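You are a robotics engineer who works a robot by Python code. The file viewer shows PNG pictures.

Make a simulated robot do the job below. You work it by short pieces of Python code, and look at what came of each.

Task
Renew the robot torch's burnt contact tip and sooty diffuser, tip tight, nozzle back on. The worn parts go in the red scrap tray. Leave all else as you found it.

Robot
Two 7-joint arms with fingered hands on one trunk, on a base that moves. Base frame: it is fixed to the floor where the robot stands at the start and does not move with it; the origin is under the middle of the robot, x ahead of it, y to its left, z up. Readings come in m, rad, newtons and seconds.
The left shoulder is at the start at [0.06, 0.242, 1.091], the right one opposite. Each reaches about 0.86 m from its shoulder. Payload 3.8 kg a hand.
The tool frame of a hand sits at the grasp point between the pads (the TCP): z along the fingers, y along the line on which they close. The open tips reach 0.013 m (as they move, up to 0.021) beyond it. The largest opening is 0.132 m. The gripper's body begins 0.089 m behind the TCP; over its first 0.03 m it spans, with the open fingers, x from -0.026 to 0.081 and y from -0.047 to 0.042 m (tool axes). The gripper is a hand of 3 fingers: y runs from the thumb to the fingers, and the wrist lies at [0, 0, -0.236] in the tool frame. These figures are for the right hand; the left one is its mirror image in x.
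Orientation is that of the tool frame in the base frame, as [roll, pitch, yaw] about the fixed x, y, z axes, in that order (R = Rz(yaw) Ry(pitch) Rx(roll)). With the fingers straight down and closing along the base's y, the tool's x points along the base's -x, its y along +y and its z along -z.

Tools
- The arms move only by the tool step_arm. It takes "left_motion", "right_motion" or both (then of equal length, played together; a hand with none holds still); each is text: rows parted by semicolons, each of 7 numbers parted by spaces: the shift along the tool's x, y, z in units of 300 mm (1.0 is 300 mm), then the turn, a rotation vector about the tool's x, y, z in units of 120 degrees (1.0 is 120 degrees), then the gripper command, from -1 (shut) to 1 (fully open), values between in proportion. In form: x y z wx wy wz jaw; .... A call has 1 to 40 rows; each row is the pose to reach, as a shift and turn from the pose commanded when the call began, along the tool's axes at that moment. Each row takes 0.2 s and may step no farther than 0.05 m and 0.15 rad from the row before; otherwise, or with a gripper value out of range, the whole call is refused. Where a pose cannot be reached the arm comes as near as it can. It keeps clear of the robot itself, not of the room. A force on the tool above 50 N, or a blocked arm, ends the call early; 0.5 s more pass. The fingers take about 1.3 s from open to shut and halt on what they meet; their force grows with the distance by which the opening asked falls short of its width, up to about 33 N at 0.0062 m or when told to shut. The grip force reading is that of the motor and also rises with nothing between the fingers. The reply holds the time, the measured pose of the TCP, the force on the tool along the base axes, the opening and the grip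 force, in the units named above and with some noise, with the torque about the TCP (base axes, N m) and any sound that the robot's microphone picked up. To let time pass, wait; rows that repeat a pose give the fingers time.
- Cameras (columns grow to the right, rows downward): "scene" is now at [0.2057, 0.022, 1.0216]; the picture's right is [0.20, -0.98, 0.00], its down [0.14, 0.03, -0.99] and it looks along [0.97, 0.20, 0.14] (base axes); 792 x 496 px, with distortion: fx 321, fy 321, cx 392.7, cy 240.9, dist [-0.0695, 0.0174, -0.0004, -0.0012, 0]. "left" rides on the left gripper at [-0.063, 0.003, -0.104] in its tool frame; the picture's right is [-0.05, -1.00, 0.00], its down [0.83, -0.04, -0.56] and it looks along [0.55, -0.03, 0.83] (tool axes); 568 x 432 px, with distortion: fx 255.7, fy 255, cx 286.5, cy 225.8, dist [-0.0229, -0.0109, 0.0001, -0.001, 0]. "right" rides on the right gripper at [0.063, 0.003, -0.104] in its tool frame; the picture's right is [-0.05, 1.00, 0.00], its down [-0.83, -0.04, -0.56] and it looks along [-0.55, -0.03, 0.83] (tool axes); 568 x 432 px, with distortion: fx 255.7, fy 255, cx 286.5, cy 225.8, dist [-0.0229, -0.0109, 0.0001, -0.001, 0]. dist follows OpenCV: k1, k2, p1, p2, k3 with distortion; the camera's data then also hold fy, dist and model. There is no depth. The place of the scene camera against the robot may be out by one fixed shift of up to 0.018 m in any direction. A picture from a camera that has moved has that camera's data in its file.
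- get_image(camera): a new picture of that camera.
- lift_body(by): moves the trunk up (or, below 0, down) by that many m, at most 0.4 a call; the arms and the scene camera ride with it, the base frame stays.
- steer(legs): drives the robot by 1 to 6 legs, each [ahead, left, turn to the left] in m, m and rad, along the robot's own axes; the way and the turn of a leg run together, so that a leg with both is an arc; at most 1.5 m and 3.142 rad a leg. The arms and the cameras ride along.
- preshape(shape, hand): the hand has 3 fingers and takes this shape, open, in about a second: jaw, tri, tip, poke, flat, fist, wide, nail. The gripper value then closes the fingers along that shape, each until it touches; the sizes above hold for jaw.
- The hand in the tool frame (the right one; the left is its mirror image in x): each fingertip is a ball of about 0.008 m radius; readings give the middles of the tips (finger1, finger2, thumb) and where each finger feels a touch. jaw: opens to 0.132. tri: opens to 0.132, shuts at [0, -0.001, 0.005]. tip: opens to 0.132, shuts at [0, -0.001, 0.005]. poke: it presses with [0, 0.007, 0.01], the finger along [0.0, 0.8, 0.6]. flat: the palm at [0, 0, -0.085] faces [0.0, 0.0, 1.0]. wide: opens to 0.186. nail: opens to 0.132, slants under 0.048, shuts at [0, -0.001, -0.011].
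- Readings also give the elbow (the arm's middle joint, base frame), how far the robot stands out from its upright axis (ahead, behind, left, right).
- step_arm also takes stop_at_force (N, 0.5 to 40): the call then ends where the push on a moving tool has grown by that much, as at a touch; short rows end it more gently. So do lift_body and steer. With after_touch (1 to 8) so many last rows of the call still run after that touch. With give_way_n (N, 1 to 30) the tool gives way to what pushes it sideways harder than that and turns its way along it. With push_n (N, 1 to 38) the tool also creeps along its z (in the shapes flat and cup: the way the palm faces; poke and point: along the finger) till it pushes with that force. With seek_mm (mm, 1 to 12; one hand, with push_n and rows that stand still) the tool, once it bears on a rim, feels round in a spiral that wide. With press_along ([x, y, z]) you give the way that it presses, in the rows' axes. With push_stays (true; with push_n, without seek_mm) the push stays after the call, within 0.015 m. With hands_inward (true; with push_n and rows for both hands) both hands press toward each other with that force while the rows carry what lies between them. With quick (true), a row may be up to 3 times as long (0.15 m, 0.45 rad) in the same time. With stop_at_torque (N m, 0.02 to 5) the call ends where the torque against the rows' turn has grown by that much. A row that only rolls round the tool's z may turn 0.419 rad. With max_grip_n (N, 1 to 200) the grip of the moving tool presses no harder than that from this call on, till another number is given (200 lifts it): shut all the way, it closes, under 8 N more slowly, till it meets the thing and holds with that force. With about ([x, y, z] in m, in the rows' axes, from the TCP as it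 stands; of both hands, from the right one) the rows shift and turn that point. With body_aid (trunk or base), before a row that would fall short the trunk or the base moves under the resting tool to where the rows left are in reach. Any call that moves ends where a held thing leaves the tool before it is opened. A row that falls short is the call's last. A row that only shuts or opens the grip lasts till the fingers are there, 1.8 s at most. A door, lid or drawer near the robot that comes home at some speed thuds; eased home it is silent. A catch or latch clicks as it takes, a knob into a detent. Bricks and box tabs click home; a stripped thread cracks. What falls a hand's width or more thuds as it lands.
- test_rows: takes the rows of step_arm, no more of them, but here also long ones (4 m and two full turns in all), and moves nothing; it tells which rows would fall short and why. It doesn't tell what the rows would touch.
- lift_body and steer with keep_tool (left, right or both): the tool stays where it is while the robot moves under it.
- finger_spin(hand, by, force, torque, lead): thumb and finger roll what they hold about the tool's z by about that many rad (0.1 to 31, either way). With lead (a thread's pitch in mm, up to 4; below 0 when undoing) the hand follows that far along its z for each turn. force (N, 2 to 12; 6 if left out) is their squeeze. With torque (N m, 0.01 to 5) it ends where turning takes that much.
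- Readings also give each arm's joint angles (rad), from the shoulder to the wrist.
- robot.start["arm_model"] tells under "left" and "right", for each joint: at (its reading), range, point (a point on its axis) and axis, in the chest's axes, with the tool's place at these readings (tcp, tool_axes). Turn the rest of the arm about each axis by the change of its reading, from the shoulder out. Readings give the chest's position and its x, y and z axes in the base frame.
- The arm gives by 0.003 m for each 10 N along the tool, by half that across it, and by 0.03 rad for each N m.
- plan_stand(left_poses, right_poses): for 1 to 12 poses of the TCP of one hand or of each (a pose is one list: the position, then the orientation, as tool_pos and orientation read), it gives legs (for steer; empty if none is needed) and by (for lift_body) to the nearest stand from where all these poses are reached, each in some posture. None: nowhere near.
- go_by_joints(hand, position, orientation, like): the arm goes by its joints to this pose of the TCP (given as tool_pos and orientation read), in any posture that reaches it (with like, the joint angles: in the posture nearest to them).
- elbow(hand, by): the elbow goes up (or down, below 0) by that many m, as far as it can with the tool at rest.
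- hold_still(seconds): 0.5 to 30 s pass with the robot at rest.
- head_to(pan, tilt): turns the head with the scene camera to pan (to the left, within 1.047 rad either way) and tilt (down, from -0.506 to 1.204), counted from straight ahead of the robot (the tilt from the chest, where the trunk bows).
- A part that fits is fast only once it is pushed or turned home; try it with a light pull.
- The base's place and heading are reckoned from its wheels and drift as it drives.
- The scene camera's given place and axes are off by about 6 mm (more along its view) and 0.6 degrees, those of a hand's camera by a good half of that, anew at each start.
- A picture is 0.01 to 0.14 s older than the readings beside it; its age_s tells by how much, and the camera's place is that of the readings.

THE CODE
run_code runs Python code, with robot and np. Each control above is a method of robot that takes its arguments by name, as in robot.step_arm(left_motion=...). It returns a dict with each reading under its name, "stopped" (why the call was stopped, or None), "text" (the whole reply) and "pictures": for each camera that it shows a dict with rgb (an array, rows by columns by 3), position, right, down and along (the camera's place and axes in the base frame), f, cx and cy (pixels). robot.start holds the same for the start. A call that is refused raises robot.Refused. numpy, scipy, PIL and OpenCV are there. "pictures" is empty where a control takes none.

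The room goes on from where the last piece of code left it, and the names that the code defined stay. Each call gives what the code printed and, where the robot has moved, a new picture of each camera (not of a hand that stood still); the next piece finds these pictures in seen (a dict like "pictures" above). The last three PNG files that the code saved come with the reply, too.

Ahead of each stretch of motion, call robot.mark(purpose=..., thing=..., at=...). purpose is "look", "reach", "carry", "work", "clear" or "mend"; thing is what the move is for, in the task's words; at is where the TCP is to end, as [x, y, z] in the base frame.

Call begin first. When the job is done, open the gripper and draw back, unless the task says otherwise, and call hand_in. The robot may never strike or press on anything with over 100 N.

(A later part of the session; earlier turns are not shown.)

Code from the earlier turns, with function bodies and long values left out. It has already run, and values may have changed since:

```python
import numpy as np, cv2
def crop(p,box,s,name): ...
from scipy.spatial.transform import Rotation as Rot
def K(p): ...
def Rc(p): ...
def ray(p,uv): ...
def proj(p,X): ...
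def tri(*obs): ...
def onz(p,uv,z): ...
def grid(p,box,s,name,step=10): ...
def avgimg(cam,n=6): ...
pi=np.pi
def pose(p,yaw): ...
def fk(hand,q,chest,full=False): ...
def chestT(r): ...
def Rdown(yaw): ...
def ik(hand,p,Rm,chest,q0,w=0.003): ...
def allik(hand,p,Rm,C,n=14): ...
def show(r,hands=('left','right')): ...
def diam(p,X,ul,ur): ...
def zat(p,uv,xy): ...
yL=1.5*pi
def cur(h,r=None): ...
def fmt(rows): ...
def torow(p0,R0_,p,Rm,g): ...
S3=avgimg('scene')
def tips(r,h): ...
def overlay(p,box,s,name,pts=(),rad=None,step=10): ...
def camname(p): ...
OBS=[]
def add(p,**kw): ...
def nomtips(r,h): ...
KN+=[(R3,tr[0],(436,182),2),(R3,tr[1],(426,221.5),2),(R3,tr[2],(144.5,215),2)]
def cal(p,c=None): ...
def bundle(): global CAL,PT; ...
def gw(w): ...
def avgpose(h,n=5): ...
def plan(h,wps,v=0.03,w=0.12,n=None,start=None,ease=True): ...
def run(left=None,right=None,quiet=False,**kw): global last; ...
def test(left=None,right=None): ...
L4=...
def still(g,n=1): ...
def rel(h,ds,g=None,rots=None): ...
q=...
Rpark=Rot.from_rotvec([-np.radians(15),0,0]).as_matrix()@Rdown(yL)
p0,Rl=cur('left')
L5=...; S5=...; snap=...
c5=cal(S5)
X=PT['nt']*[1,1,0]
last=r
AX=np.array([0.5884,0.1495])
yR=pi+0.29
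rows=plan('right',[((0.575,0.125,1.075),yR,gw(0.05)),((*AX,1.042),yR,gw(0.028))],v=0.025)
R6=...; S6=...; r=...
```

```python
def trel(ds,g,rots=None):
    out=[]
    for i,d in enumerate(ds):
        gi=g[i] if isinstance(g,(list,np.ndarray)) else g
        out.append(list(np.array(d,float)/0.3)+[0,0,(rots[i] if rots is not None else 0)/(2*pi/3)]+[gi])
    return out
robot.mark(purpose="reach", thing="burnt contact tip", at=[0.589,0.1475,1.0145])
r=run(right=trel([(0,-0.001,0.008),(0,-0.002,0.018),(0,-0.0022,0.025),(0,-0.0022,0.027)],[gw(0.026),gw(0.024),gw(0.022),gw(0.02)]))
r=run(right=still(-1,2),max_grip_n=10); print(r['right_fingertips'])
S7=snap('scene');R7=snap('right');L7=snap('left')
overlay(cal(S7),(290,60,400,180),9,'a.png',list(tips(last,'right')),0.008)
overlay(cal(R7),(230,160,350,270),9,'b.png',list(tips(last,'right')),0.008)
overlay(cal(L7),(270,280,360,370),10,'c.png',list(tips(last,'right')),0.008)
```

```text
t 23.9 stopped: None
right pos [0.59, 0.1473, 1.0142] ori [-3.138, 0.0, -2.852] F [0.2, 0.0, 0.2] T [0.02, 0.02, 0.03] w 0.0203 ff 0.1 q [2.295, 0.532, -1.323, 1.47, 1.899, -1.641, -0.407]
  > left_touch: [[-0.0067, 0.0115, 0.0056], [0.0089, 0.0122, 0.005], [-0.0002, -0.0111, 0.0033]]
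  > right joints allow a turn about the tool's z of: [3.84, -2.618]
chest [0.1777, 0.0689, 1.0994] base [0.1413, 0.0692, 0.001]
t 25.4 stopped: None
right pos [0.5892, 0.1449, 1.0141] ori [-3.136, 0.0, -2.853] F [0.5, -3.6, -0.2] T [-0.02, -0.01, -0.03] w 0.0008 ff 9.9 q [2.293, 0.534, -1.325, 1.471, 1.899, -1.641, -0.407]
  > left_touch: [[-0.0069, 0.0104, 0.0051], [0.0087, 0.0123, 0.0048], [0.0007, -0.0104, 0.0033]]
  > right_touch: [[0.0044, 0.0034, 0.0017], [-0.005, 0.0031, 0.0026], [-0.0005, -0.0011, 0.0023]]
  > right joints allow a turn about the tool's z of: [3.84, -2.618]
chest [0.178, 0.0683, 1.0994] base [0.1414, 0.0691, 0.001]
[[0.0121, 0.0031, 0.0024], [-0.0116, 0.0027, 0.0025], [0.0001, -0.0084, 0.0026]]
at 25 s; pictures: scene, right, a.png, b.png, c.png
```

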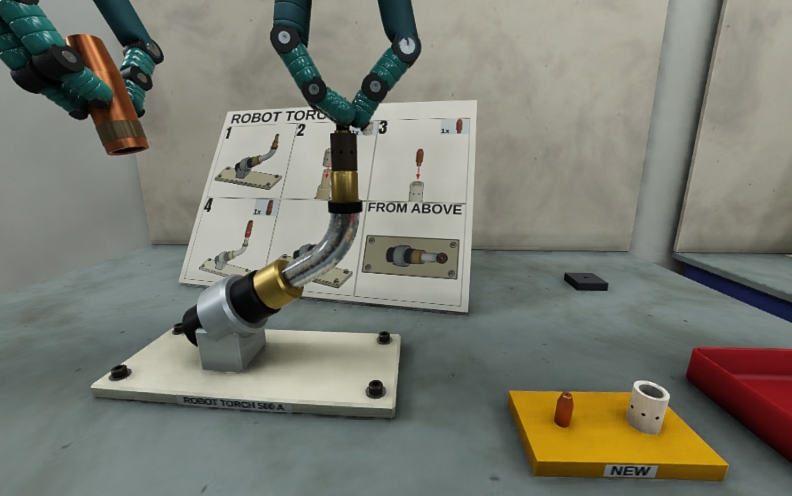

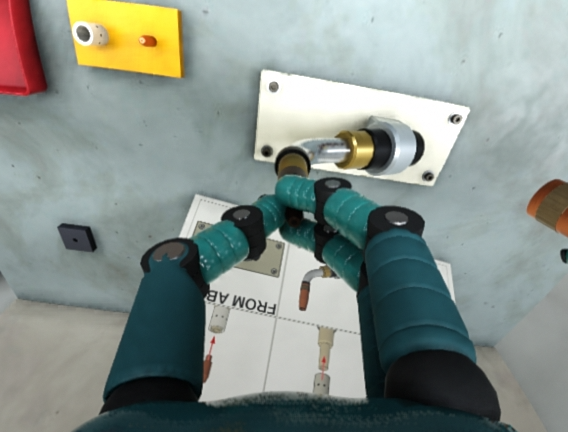

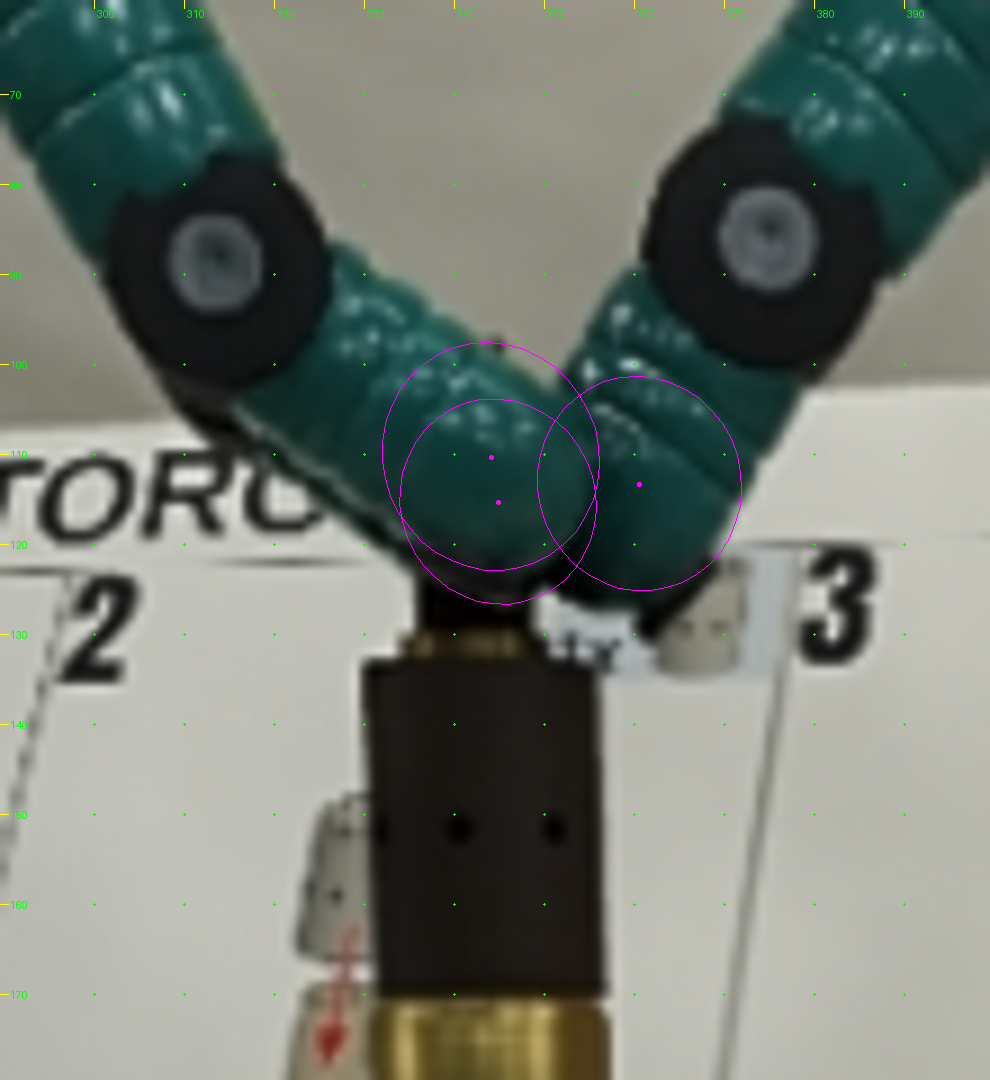

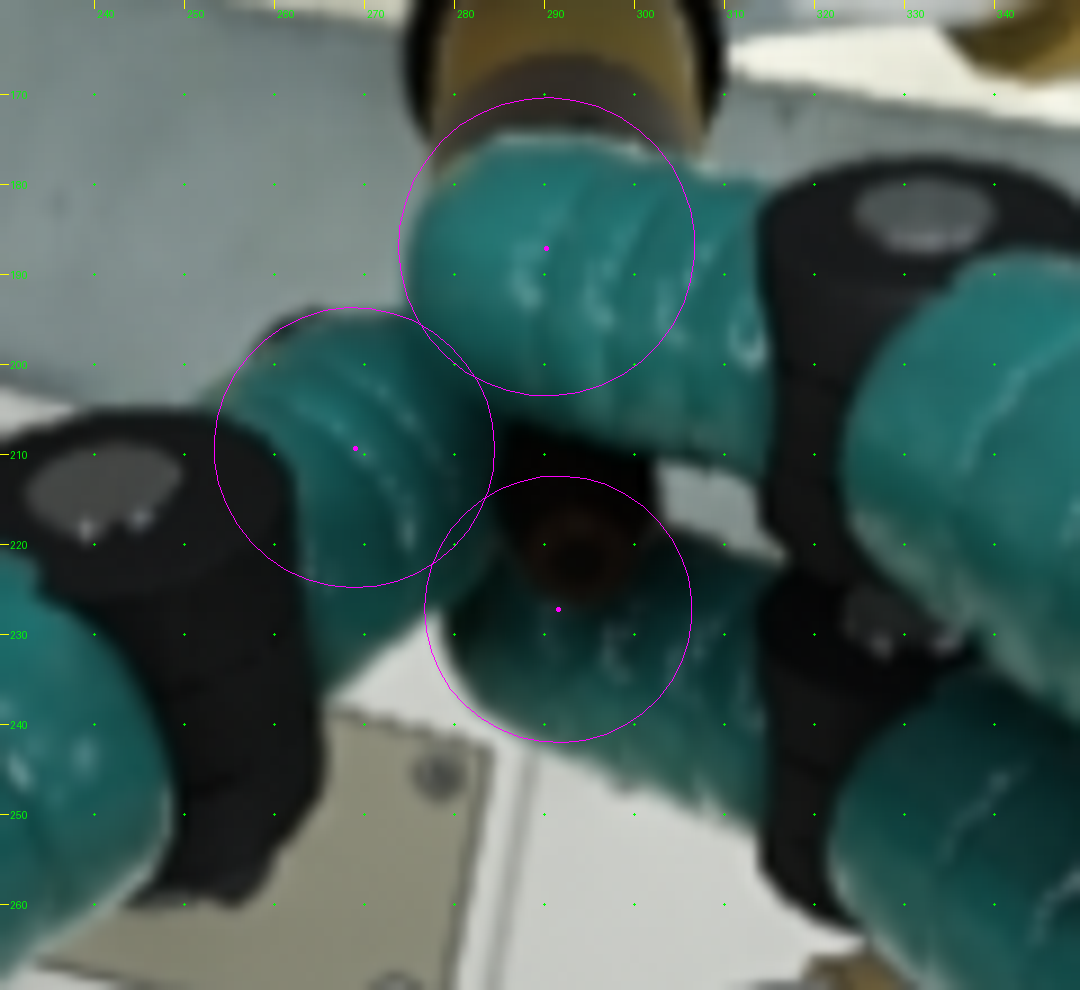

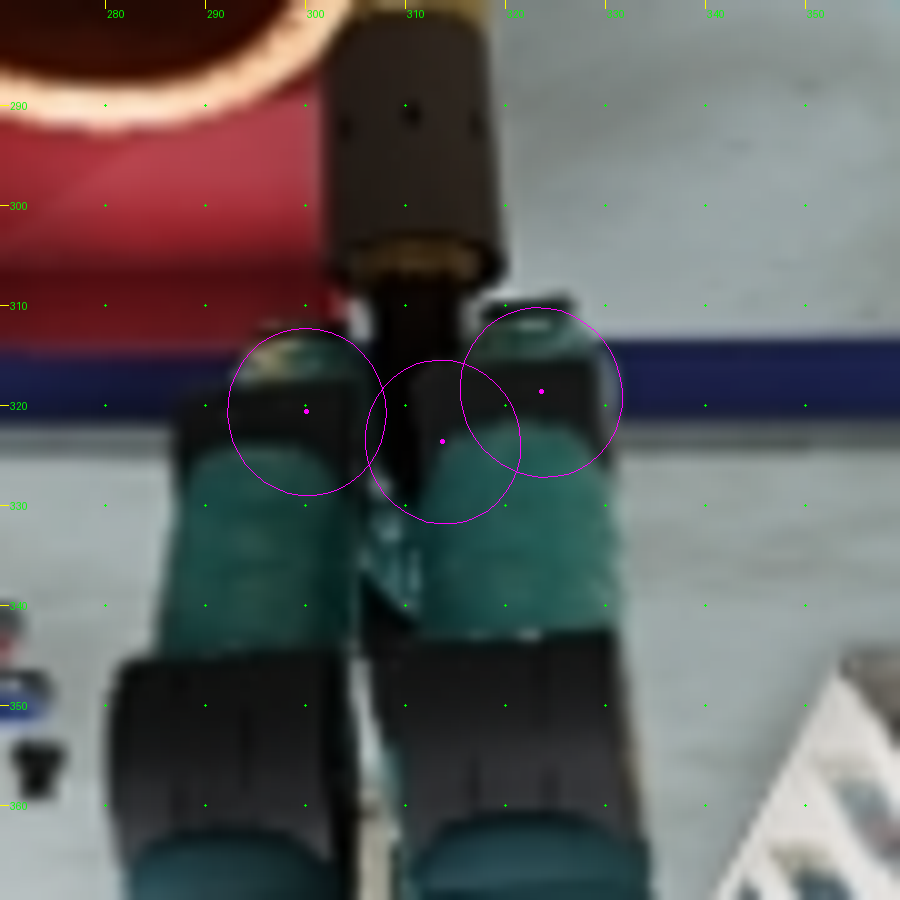

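```python
robot.mark(purpose="work", thing="burnt contact tip", at=[0.589,0.146,1.0155])
r=robot.finger_spin(hand='right',by=-6.28,force=12,lead=-1.25); last=r; show(r,['right']); print(r['right_fingertips'])
S8=snap('scene');R8=snap('right')
overlay(cal(S8),(290,60,400,180),9,'a.png')
overlay(cal(R8),(230,160,350,270),9,'b.png')
```

```text
t 62.8 stopped: the grip shut on nothing
right pos [0.5997, 0.1532, 1.0249] ori [-3.127, -0.003, -0.688] F [0.4, 1.0, 1.1] T [0.01, 0.0, -0.01] w 0.0 ff 7.7 q [2.128, 0.429, -1.016, 1.4, 1.66, -1.874, -2.559]
  > left_touch: [[-0.0084, 0.01, 0.0042], [0.0089, 0.0122, 0.004], [-0.0005, -0.0105, 0.0026]]
  > fingers rolled: -6.283
  > strokes: 5
  > stopped: the grip shut on nothing
chest [0.1757, 0.0678, 1.0977] base [0.1413, 0.0692, 0.001]
[[0.0118, 0.001, 0.0036], [-0.0121, -0.0014, 0.0022], [0.0008, -0.0001, 0.0024]]
at 64 s; pictures: scene, right, a.png, b.png
```

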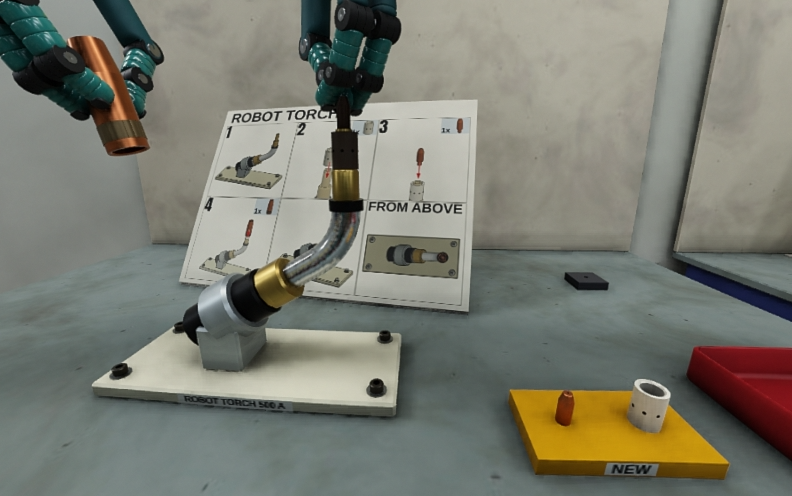

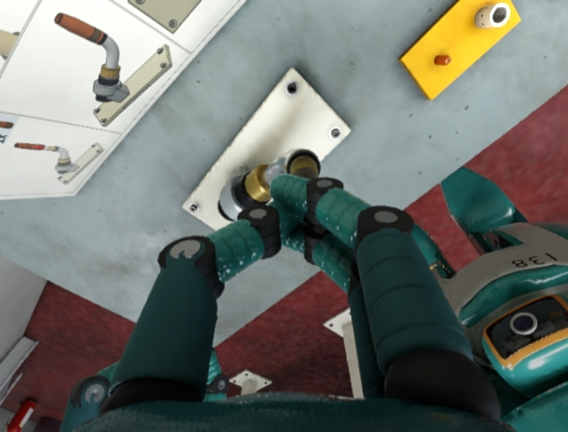

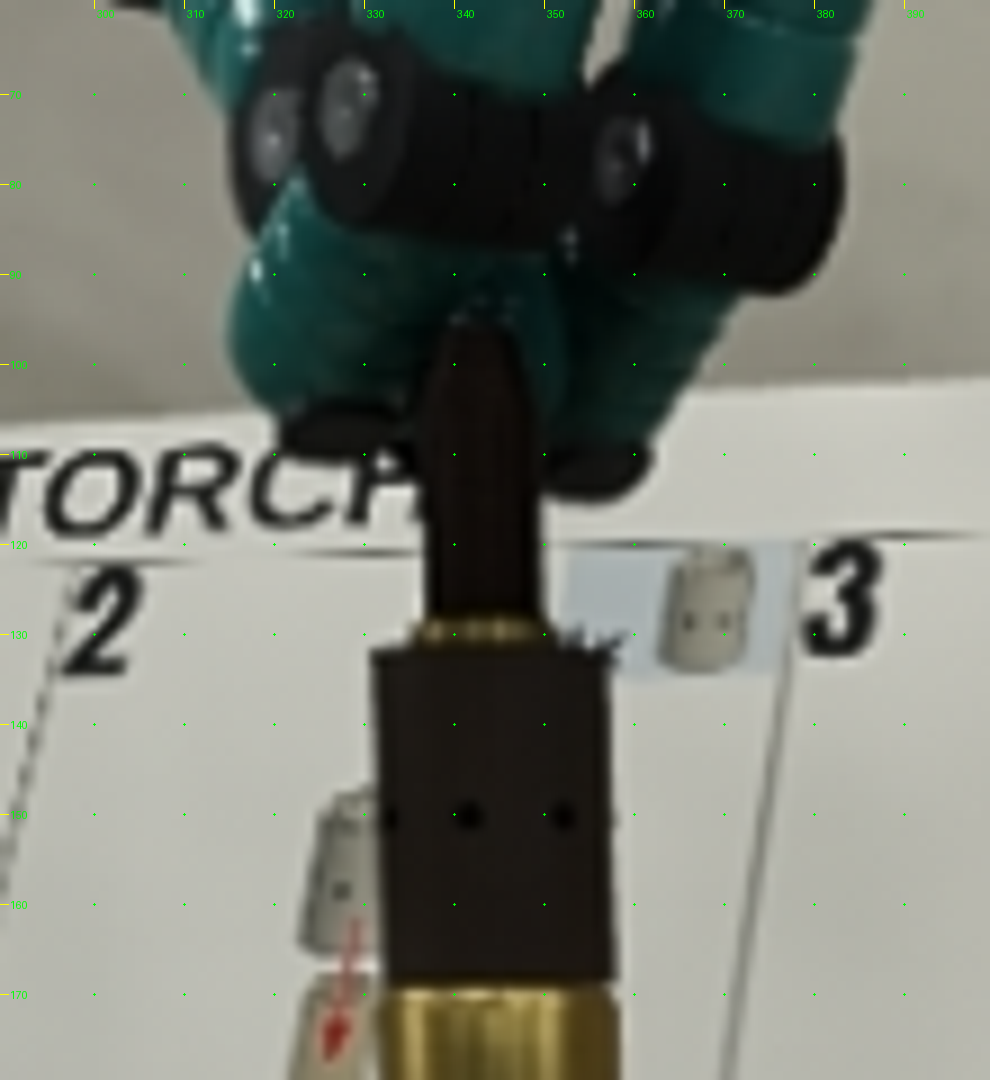

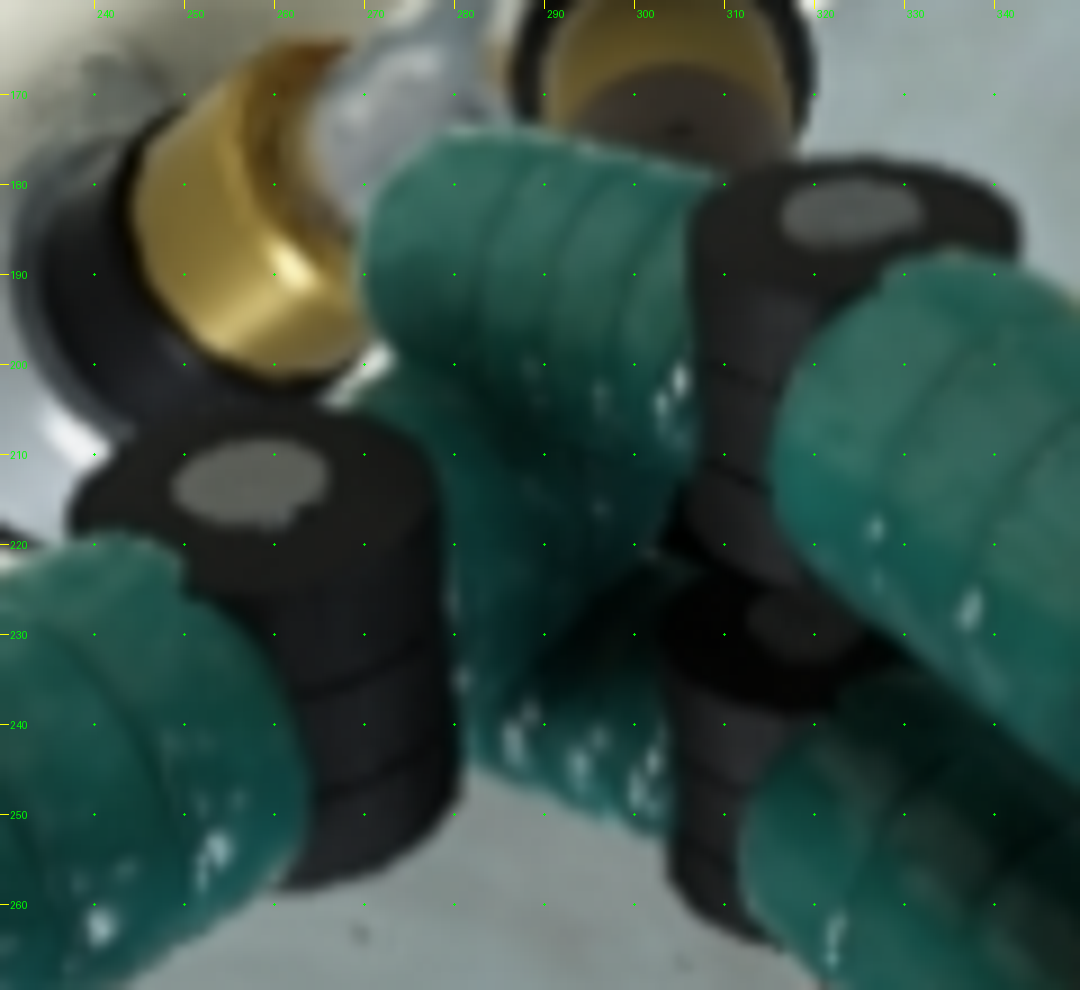

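```python
from scipy.ndimage import map_coordinates
def prof(p,A,B,n=200,wid=(0,),ch=None):
    im=p['rgb'].astype(float); 
    im=im.mean(2) if ch is None else im@np.array(ch,float)
    t=np.linspace(0,1,n);A=np.array(A,float);B=np.array(B,float);d=(B-A)/np.linalg.norm(B-A);nn=np.array([-d[1],d[0]])
    v=np.mean([map_coordinates(im,[(A[1]+t*(B[1]-A[1])+w*nn[1]),(A[0]+t*(B[0]-A[0])+w*nn[0])],order=3) for w in wid],0)
    return A+t[:,None]*(B-A),v
def edge(p,A,B,wid=(-1,0,1),ch=None):
    u,v=prof(p,A,B,200,wid,ch);g=np.abs(np.gradient(v));i=g.argmax();m=g>0.5*g[i]
    lo=i;hi=i
    while lo>0 and m[lo-1]: lo-=1
    while hi<len(g)-1 and m[hi+1]: hi+=1
    return (u[lo:hi+1]*g[lo:hi+1,None]).sum(0)/g[lo:hi+1].sum()
for nme,S in [('S5',S5),('S6',S6),('S8',S8)]:
    c=cal(S);u=proj(c,[*AX,1.022]);top=edge(S,u-[0,4],u+[0,4])
    u=proj(c,[*AX,0.972]);db=edge(S,u-[0,4],u+[0,4]);u=proj(c,[*AX,1.0005]);ht=edge(S,u-[0,2.5],u+[0,2])
    print(nme,zat(c,top,AX)[2],zat(c,ht,AX)[2],zat(c,db,AX)[2],zat(c,top,AX)[2]-zat(c,db,AX)[2])
im=(np.clip(S8['rgb']/255.,0,1)**0.45*255).astype(np.uint8);grid(im,(315,85,375,145),16,'a.png')
im=(np.clip(S6['rgb']/255.,0,1)**0.45*255).astype(np.uint8);grid(im,(315,85,375,145),16,'b.png')
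```

```text
S5 1.0224 1.0004 0.972 0.0504
S6 1.0224 1.0006 0.9718 0.05059999999999998
S8 1.0238 1.0003 0.9716 0.052200000000000024
at 64 s; pictures: a.png, b.png
```

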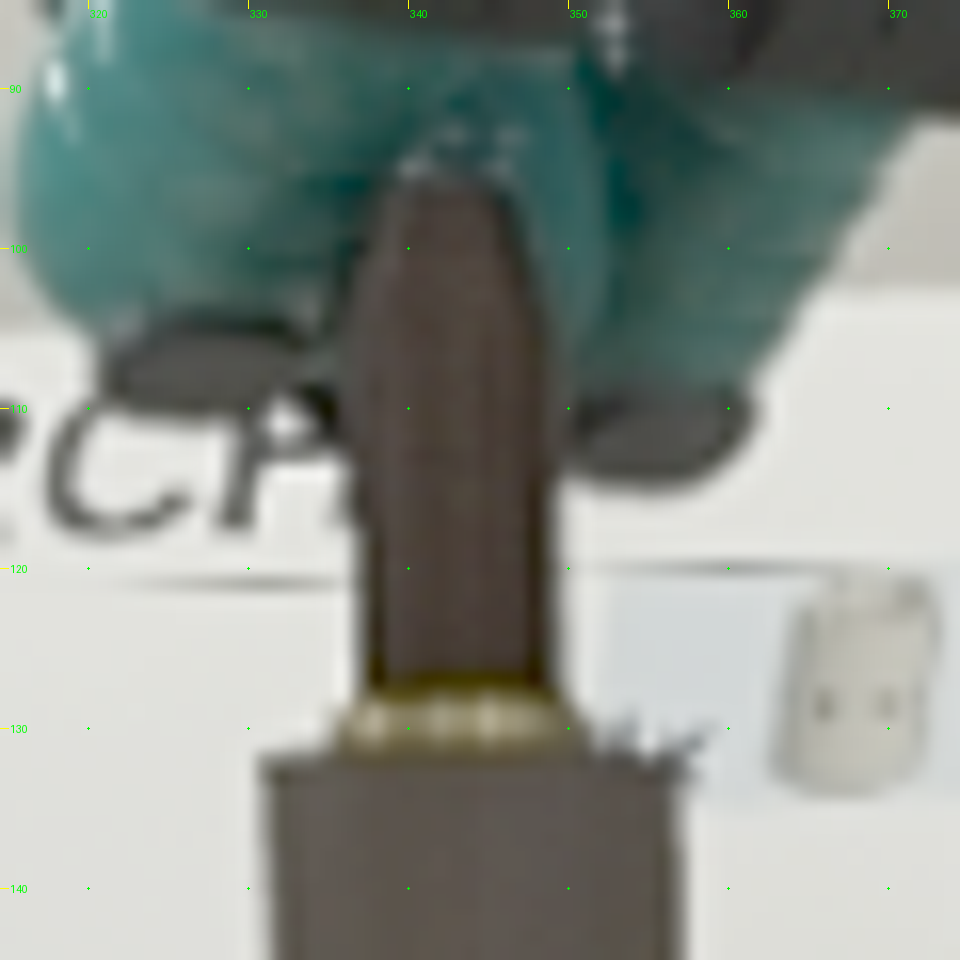

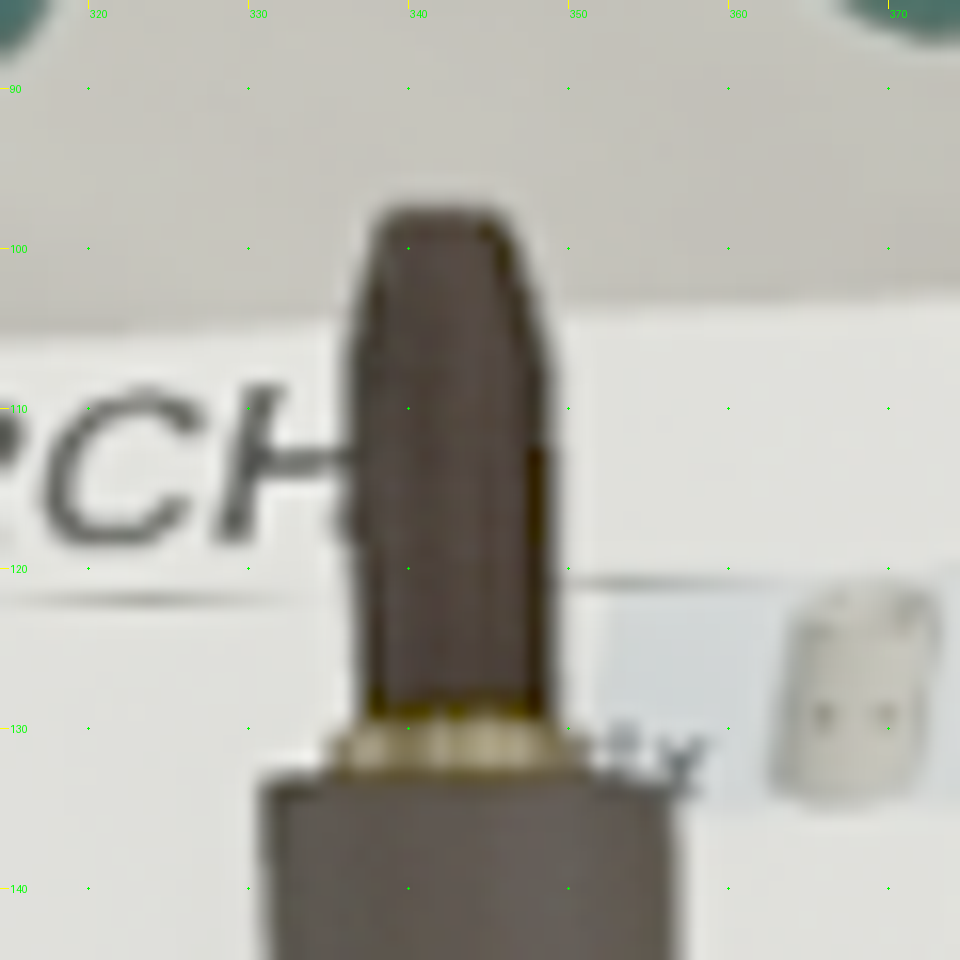

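```python
def toolpose(p):
    """tool pose from a hand camera's data (nominal mount)"""
    h=p['cam']; ref=robot.start['pictures'][h]; p0,Rt=cur(h,robot.start)
    Rrel=Rt.T@Rc(ref); trel_=Rt.T@(ref['position']-p0)
    Rm=Rc(p)@Rrel.T; return np.array(p['position'])-Rm@trel_,Rm
print(toolpose(R7)[0],toolpose(R8)[0],cur('right')[0])
pt,Rt=toolpose(R7)
KN.append((R7,pt+Rt@np.array([-0.0003,0.0035,pt[2]-1.0222]),(293.7,222),0.8))
add(R6,ot=(285.1,195.3),od=(285.1,179.3))
add(S6,ot=(342.2,97.9),od=(343.5,133.5))
bundle()
AX=np.array([0.5889,0.1486])
PIN=np.array([0.0062,0.0,0.0])   # where the part sits in the pinch, tool frame
def tcp_for(xy,z,yaw,pin=None):
    pin=PIN if pin is None else pin
    return np.r_[xy,z]-Rdown(yaw)@np.array([pin[0],pin[1],0])
def bigrows(h,seq):
    """seq: (pos, cumulative roll about tool z from now, grip); ends upright"""
    p0,Rs=cur(h);yaw0=np.arctan2(Rs[1,0],Rs[0,0]);out=[]
    for p,a,g in seq:
        out.append(list(Rs.T@(np.array(p)-p0)/0.3)+[0,0,a/(2*pi/3),g])
    return out
p0,Rs=cur('right');yaw0=np.arctan2(Rs[1,0],Rs[0,0])%(2*pi);print(yaw0)
y1=0.29;A=yaw0-y1
tgt=tcp_for(AX,1.041,y1)
seq=[(p0+[0,0,0.007],0,-1),(p0+[0,0,0.016],0,-1)]
N=14
for i in range(1,N+1):
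    t=i/N;seq.append(((p0+[0,0,0.016])*(1-t)+tgt*t,A*t,-1+min(1,2*t)*(gw(0.028)+1)))
rows=bigrows('right',seq)
if test(right=rows):
    robot.mark(purpose="mend", thing="burnt contact tip", at=list(tgt))
    r=run(right=rows); print(r['right_fingertips'])
    S9=snap('scene');R9=snap('right')
    overlay(cal(S9),(290,40,400,180),8,'a.png',list(tips(last,'right'))+[[*AX,1.0222]],0.0075)
    overlay(cal(R9),(220,140,360,270),8,'b.png',list(tips(last,'right'))+[[*AX,1.0222]],0.0075)
```

```text
[0.58883562 0.14596211 1.01438046] [0.6018441  0.15203898 1.0240996 ] [0.5997 0.1532 1.0249]
rms 0.51 max 2.1
[ 1.5  1.  -1.3  3.6 -0.5  1.1 -0.9 -2.1 -3.   0.3 -2.5  5.5  1.1 -0.6
 -6.3 -2.8 -4.5  3.6  2.4 -5.8  4.   2.6 -0.5  0.4]
BL [0.5694 0.0222 0.812 ] [0.8 0.8 1.4]
BR [ 0.5789 -0.0875  0.8117] [1.  1.3 1.6]
FL [0.5095 0.0171 0.8119] [0.8 0.9 1.5]
FR [ 0.5189 -0.0922  0.8119] [0.9 1.3 1.5]
b1 [0.5549 0.1212 0.8178] [0.6 0.6 1.4]
b2 [0.6264 0.1273 0.817 ] [0.7 0.6 1.5]
dt [ 0.546  -0.0609  0.8378] [0.8 1.1 1.3]
nt [0.5887 0.1488 1.0238] [0.4 0.4 0.7]
od [0.5882 0.1484 0.9974] [0.5 0.4 0.7]
ot [0.5876 0.1484 1.0213] [0.5 0.4 0.7]
tt [ 0.5411 -0.007   0.8338] [0.7 0.9 1.3]
known res [-0.   0.   0.3  0.3 -1.   0.3 -0.1 -1.3  0.3 -0.2 -0.7  0.6 -0.6  1.3
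 -0.2 -0.8]
5.5951853071795865
every row is in reach
right fingertips at the last pose, as now bent (base frame): [[0.595, 0.15, 1.037], [0.572, 0.145, 1.039], [0.584, 0.146, 1.039]]
t 67.2 stopped: None
right pos [0.5841, 0.1476, 1.0426] ori [-3.135, -0.015, 0.286] F [1.0, -0.6, -0.2] T [0.01, -0.01, 0.04] w 0.0286 ff 0.1 q [2.651, 0.569, -1.728, 1.464, 2.267, -1.395, 2.583]
  > left_touch: [[-0.0078, 0.0101, 0.0048], [0.0088, 0.0119, 0.0051], [0.0005, -0.0114, 0.0024]]
  > right joints allow a turn about the tool's z of: [0.698, -5.76]
chest [0.1778, 0.069, 1.0935] base [0.1413, 0.0692, 0.001]
[[0.0114, 0.0221, 0.0053], [-0.0117, 0.0221, 0.0051], [0.0003, -0.0233, 0.0041]]
at 67 s; pictures: scene, right, a.png, b.png
```

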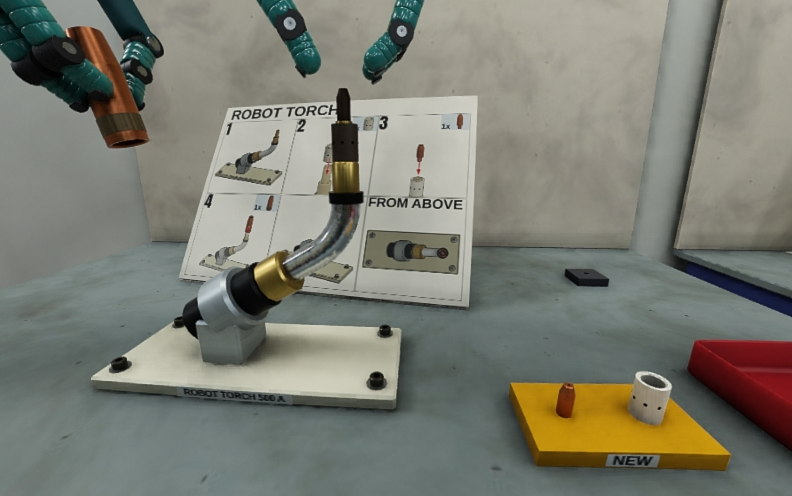

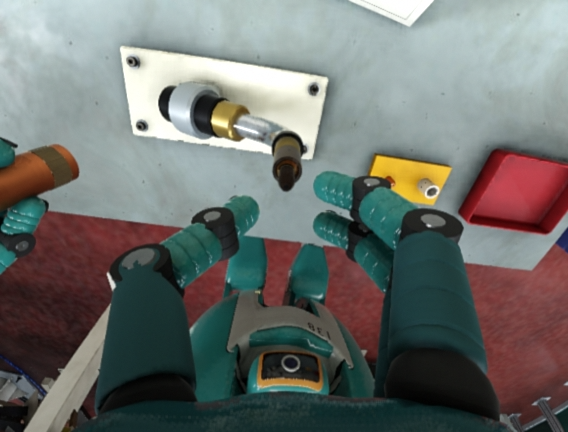

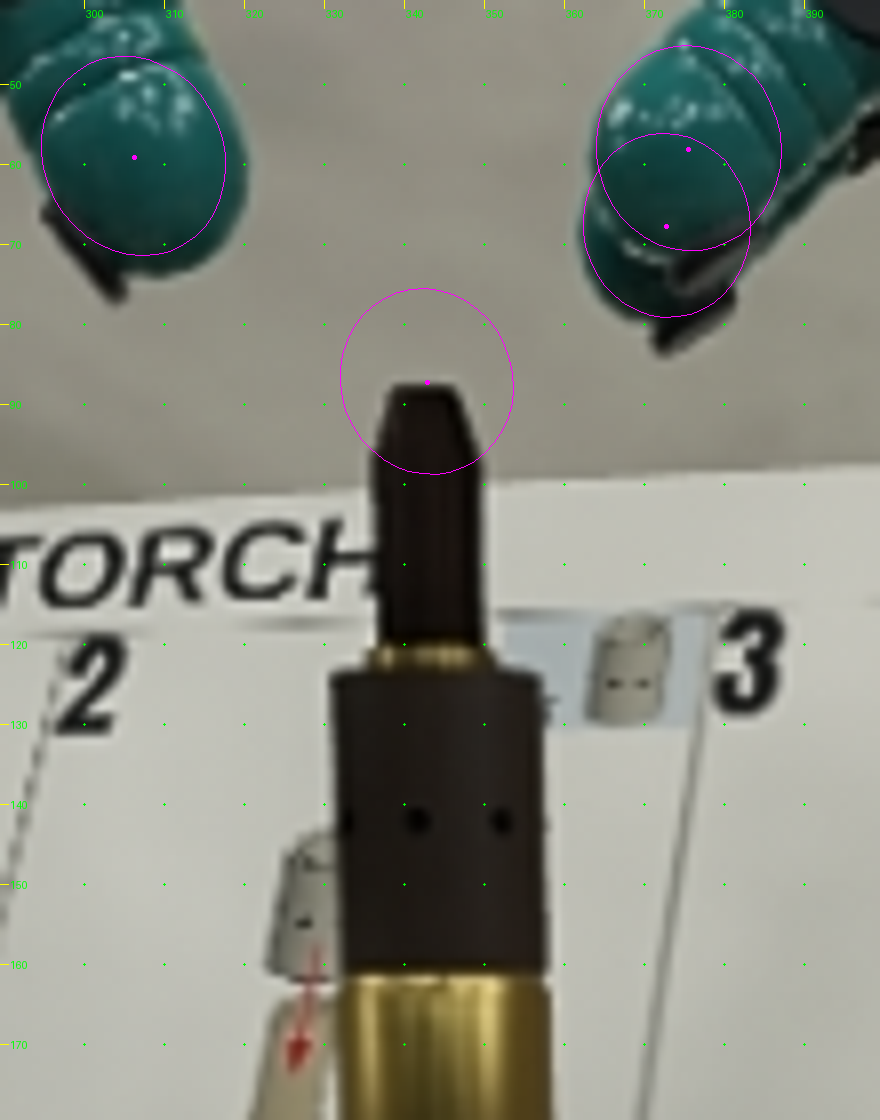

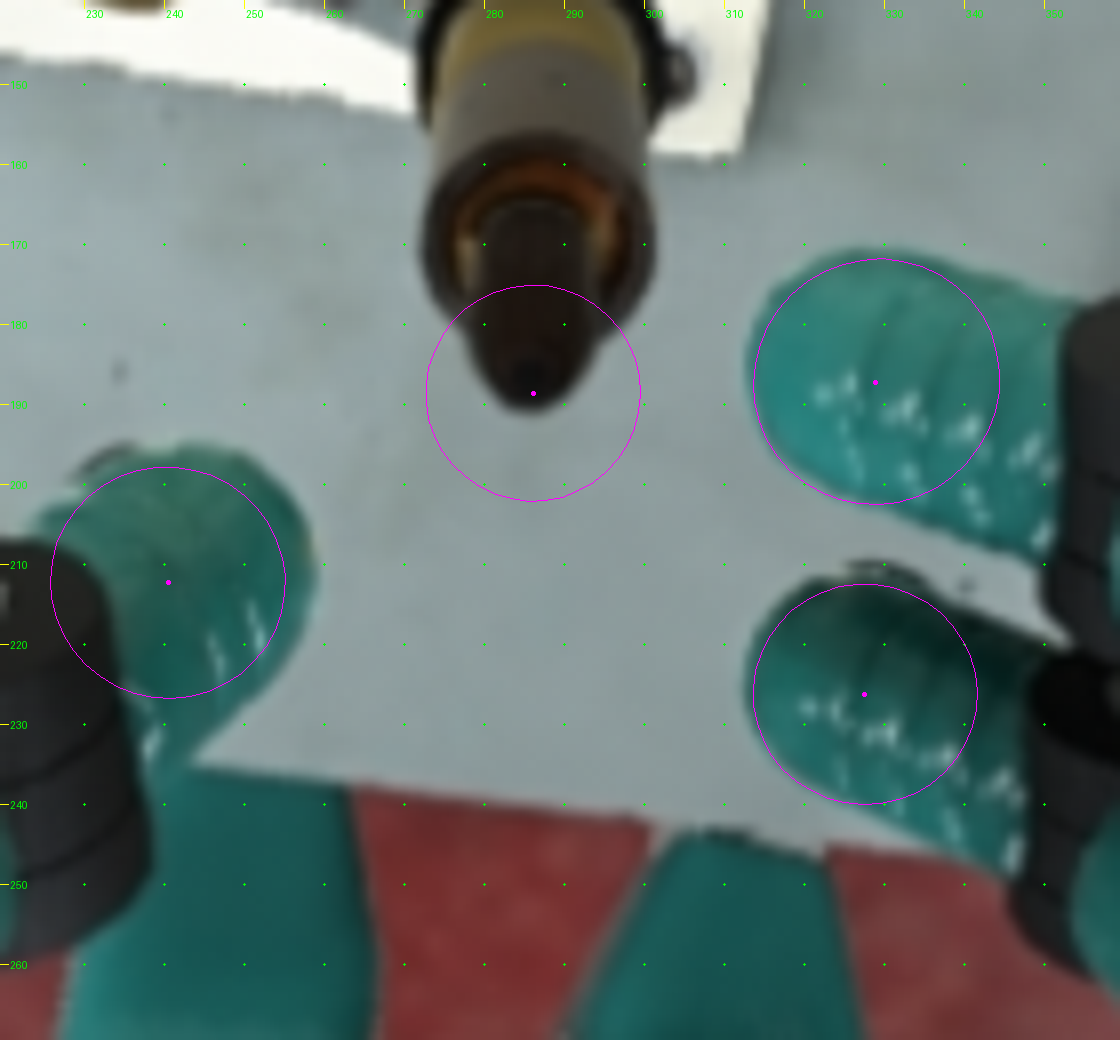

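```python
def intool(p,uv,zbase):
    pt,Rt=toolpose(p);X=onz(cal(p),uv,zbase);return X,Rt.T@(X-pt)
pt,Rt=toolpose(R9);print(pt,Rot.from_matrix(Rt).as_euler('xyz'),cur('right')[0])
for uv,z in [((285.9,186.6),1.0216),((286.7,170.3),0.9974)]: print(intool(R9,uv,z))
for uv,z in [((285.1,195.3),1.0216),((285.1,179.3),0.9974)]: print(intool(R6,uv,z))
print(intool(R7,(293.7,222),1.0216))
for R_ in (R6,R7,R8,R9): print(toolpose(R_)[0].round(4),Rot.from_matrix(toolpose(R_)[1]).as_euler('xyz').round(4))
```

```text
[0.58508601 0.14746371 1.04213195] [-3.13573847 -0.01930222  0.28513424] [0.5841 0.1476 1.0426]
(array([0.5899, 0.149 , 1.0216]), array([4.65540537e-03, 7.11456107e-07, 2.06255822e-02]))
(array([0.5903, 0.1488, 0.9974]), array([0.00451732, 0.00044676, 0.0448244 ]))
(array([0.5875, 0.1483, 1.0216]), array([-0.00065908, -0.00071816,  0.02034837]))
(array([0.5883, 0.1482, 0.9974]), array([-0.00149267, -0.00097628,  0.04454758]))
(array([0.5888, 0.1497, 1.0216]), array([-0.00099488,  0.00356099, -0.00724066]))
[0.5867 0.1489 1.0419] [-3.1389 -0.0039 -2.8521]
[0.5888 0.146  1.0144] [-3.1372 -0.0053 -2.8522]
[0.6018 0.152  1.0241] [-3.126  -0.0073 -0.6904]
[0.5851 0.1475 1.0421] [-3.1357 -0.0193  0.2851]
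at 67 s; pictures: none, as the robot has not moved
```

```python
st=(toolpose(R9)[0],cur('right')[1])
tgt=tcp_for((0.5903,0.1491),1.0138,0.29)
rows=plan('right',[(tgt,0.29,gw(0.02))],v=0.009,start=st)
robot.mark(purpose="reach", thing="burnt contact tip", at=list(tgt))
r=run(right=rows)
r=run(right=still(-1,3),max_grip_n=20); print(r['right_fingertips'])
def look(boxS=(300,60,390,170),boxR=(230,150,350,260),left=False,pts=True):
    global Sx,Rx,Lx
    Sx=snap('scene');Rx=snap('right')
    overlay(cal(Sx),boxS,900//(boxS[3]-boxS[1]),'a.png',list(tips(last,'right')) if pts else [],None)
    overlay(cal(Rx),boxR,900//(boxR[3]-boxR[1]),'b.png',list(tips(last,'right')) if pts else [],None)
    if left:
        Lx=snap('left');overlay(cal(Lx),(270,270,360,370),9,'c.png')
    print('campose',toolpose(Rx)[0].round(4),Rot.from_matrix(toolpose(Rx)[1]).as_euler('xyz').round(4))
look()
```

```text
t 68.5 stopped: None
right pos [0.5822, 0.1465, 1.0131] ori [-3.139, -0.005, 0.289] F [-1.2, 0.0, 0.5] T [0.02, -0.01, 0.0] w 0.0203 ff 0.0 q [2.613, 0.559, -1.742, 1.504, 2.236, -1.349, 2.608]
  > left_touch: [[-0.0081, 0.0093, 0.0052], [0.0087, 0.012, 0.0054], [-0.0001, -0.0111, 0.0035]]
  > right joints allow a turn about the tool's z of: [0.698, -5.76]
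chest [0.1779, 0.0689, 1.0935] base [0.1413, 0.0692, 0.001]
t 70.2 stopped: None
right pos [0.5822, 0.1482, 1.0135] ori [-3.139, -0.005, 0.29] F [-0.2, 1.5, 1.0] T [0.0, -0.01, -0.02] w 0.001 ff 13.0 q [2.613, 0.557, -1.742, 1.503, 2.236, -1.349, 2.608]
  > left_touch: [[-0.008, 0.0097, 0.0053], [0.0092, 0.0126, 0.005], [-0.0001, -0.0108, 0.0035]]
  > right_touch: [[0.0089, 0.0045, 0.0044], -, [0.0035, -0.0029, 0.0037]]
  > right joints allow a turn about the tool's z of: [0.698, -5.76]
chest [0.1778, 0.0691, 1.0935] base [0.1413, 0.0692, 0.001]
[[0.0111, 0.0106, 0.0054], [-0.0122, 0.0031, 0.0033], [0.0001, -0.0093, 0.0043]]
campose [0.5842 0.1471 1.0127] [ 3.1399 -0.0088  0.2872]
at 70 s; pictures: scene, right, a.png, b.png
```

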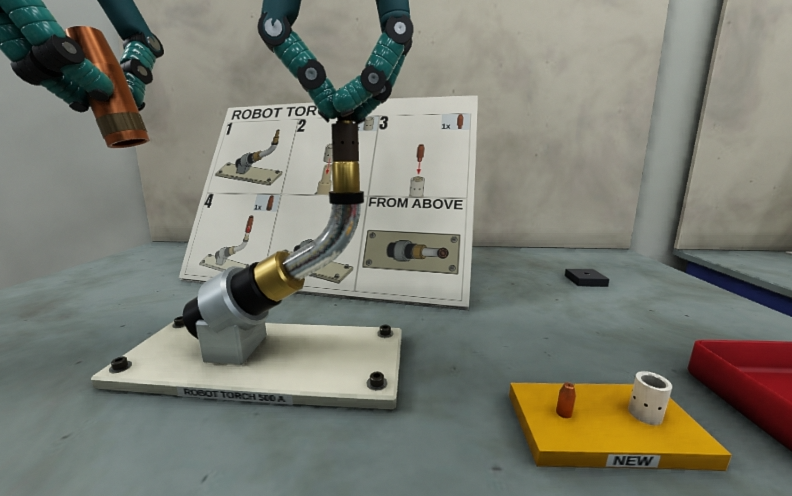

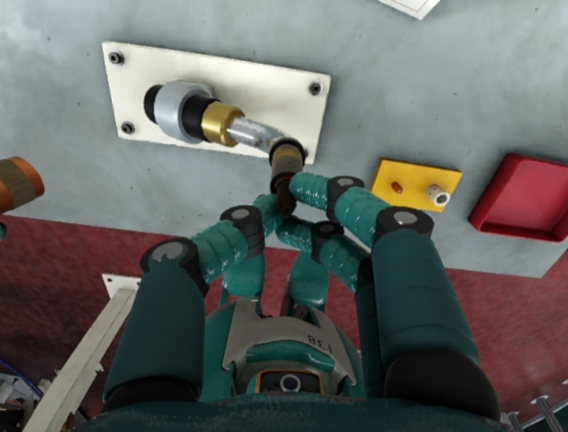

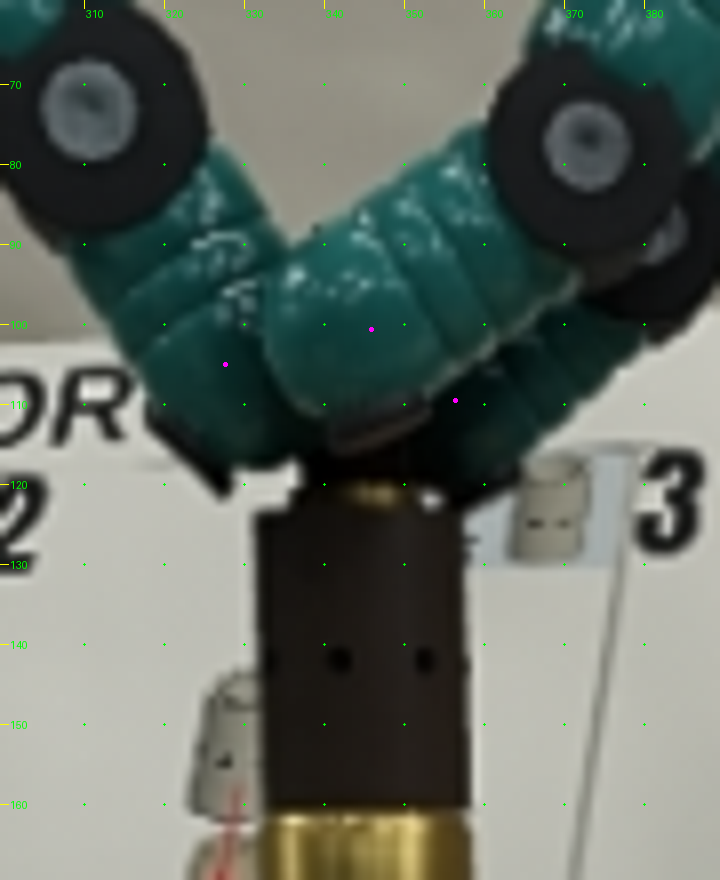

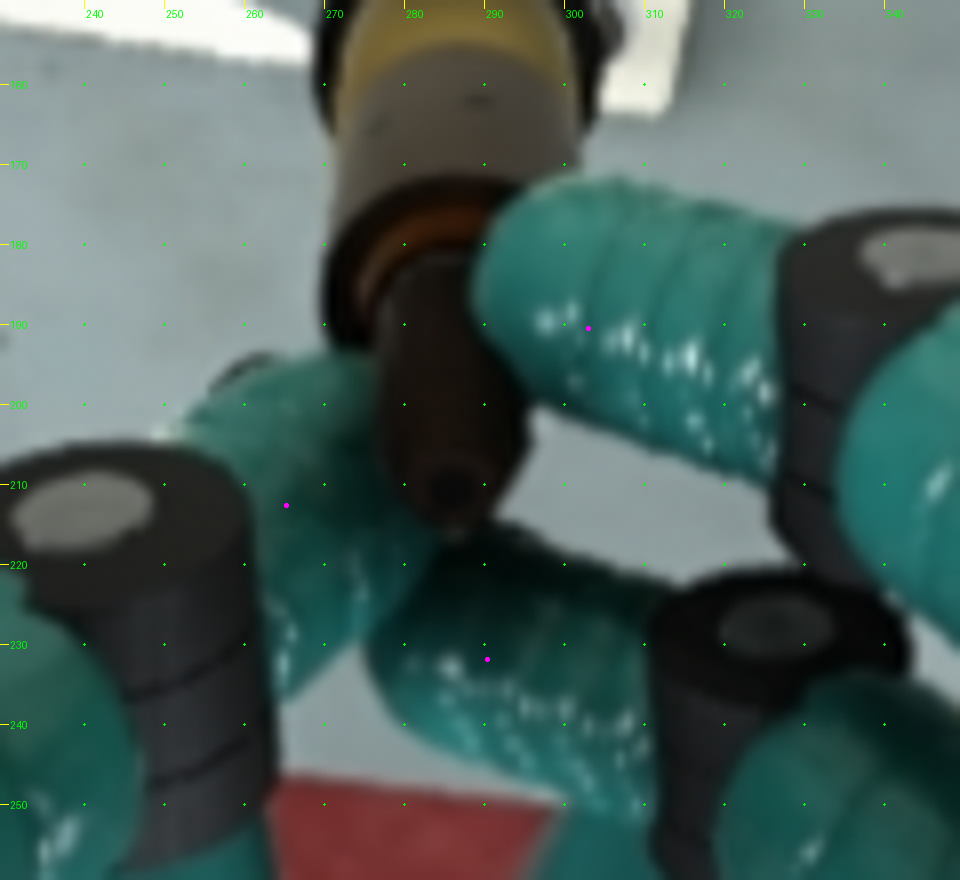

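```python
LEAD=0.00125
def turnrows(angs,g,pin=None,lead=LEAD,dz=None):
    """roll about tool z by cumulative angs round the pinch point; lead moves along +z for + turns"""
    pin=PIN if pin is None else np.array(pin);out=[]
    for i,a in enumerate(angs):
        Z=Rot.from_rotvec([0,0,a]).as_matrix();d=pin-Z@pin;d[2]=lead*a/(2*pi)+(0 if dz is None else dz[i])
        out.append(list(d/0.3)+[0,0,a/(2*pi/3),g[i] if isinstance(g,(list,np.ndarray)) else g])
    return out
PIN=np.array([0.0062,0.0005,0.0])
robot.mark(purpose="work", thing="burnt contact tip", at=list(tcp_for(AX,1.0138,0.29+0.8)))
r=run(right=turnrows([-0.08,-0.2,-0.35,-0.5,-0.65,-0.8],-1),max_grip_n=200,stop_at_torque=0.6); print(r['right_fingertips'])
look()
```

```text
t 71.9 stopped: None
right pos [0.5849, 0.1416, 1.0121] ori [-3.141, 0.0, 1.096] F [-3.4, -2.6, 0.3] T [0.0, -0.03, 0.02] w 0.0009 ff 33.1 q [2.524, 0.578, -1.625, 1.504, 2.138, -1.431, 1.843]
  > left_touch: [[-0.0082, 0.0103, 0.005], [0.0091, 0.0119, 0.0049], [0.0, -0.0112, 0.003]]
  > right_touch: [[0.0103, 0.0044, 0.005], -, [0.0021, -0.0029, 0.0024]]
  > right joints allow a turn about the tool's z of: [1.571, -4.887]
chest [0.1775, 0.0687, 1.0938] base [0.1413, 0.0692, 0.001]
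[[0.0122, 0.0084, 0.0056], [-0.0126, -0.0028, -0.0004], [-0.0003, -0.0055, 0.0026]]
campose [0.5852 0.142  1.013 ] [-3.1411 -0.0033  1.0959]
at 72 s; pictures: scene, right, a.png, b.png
```

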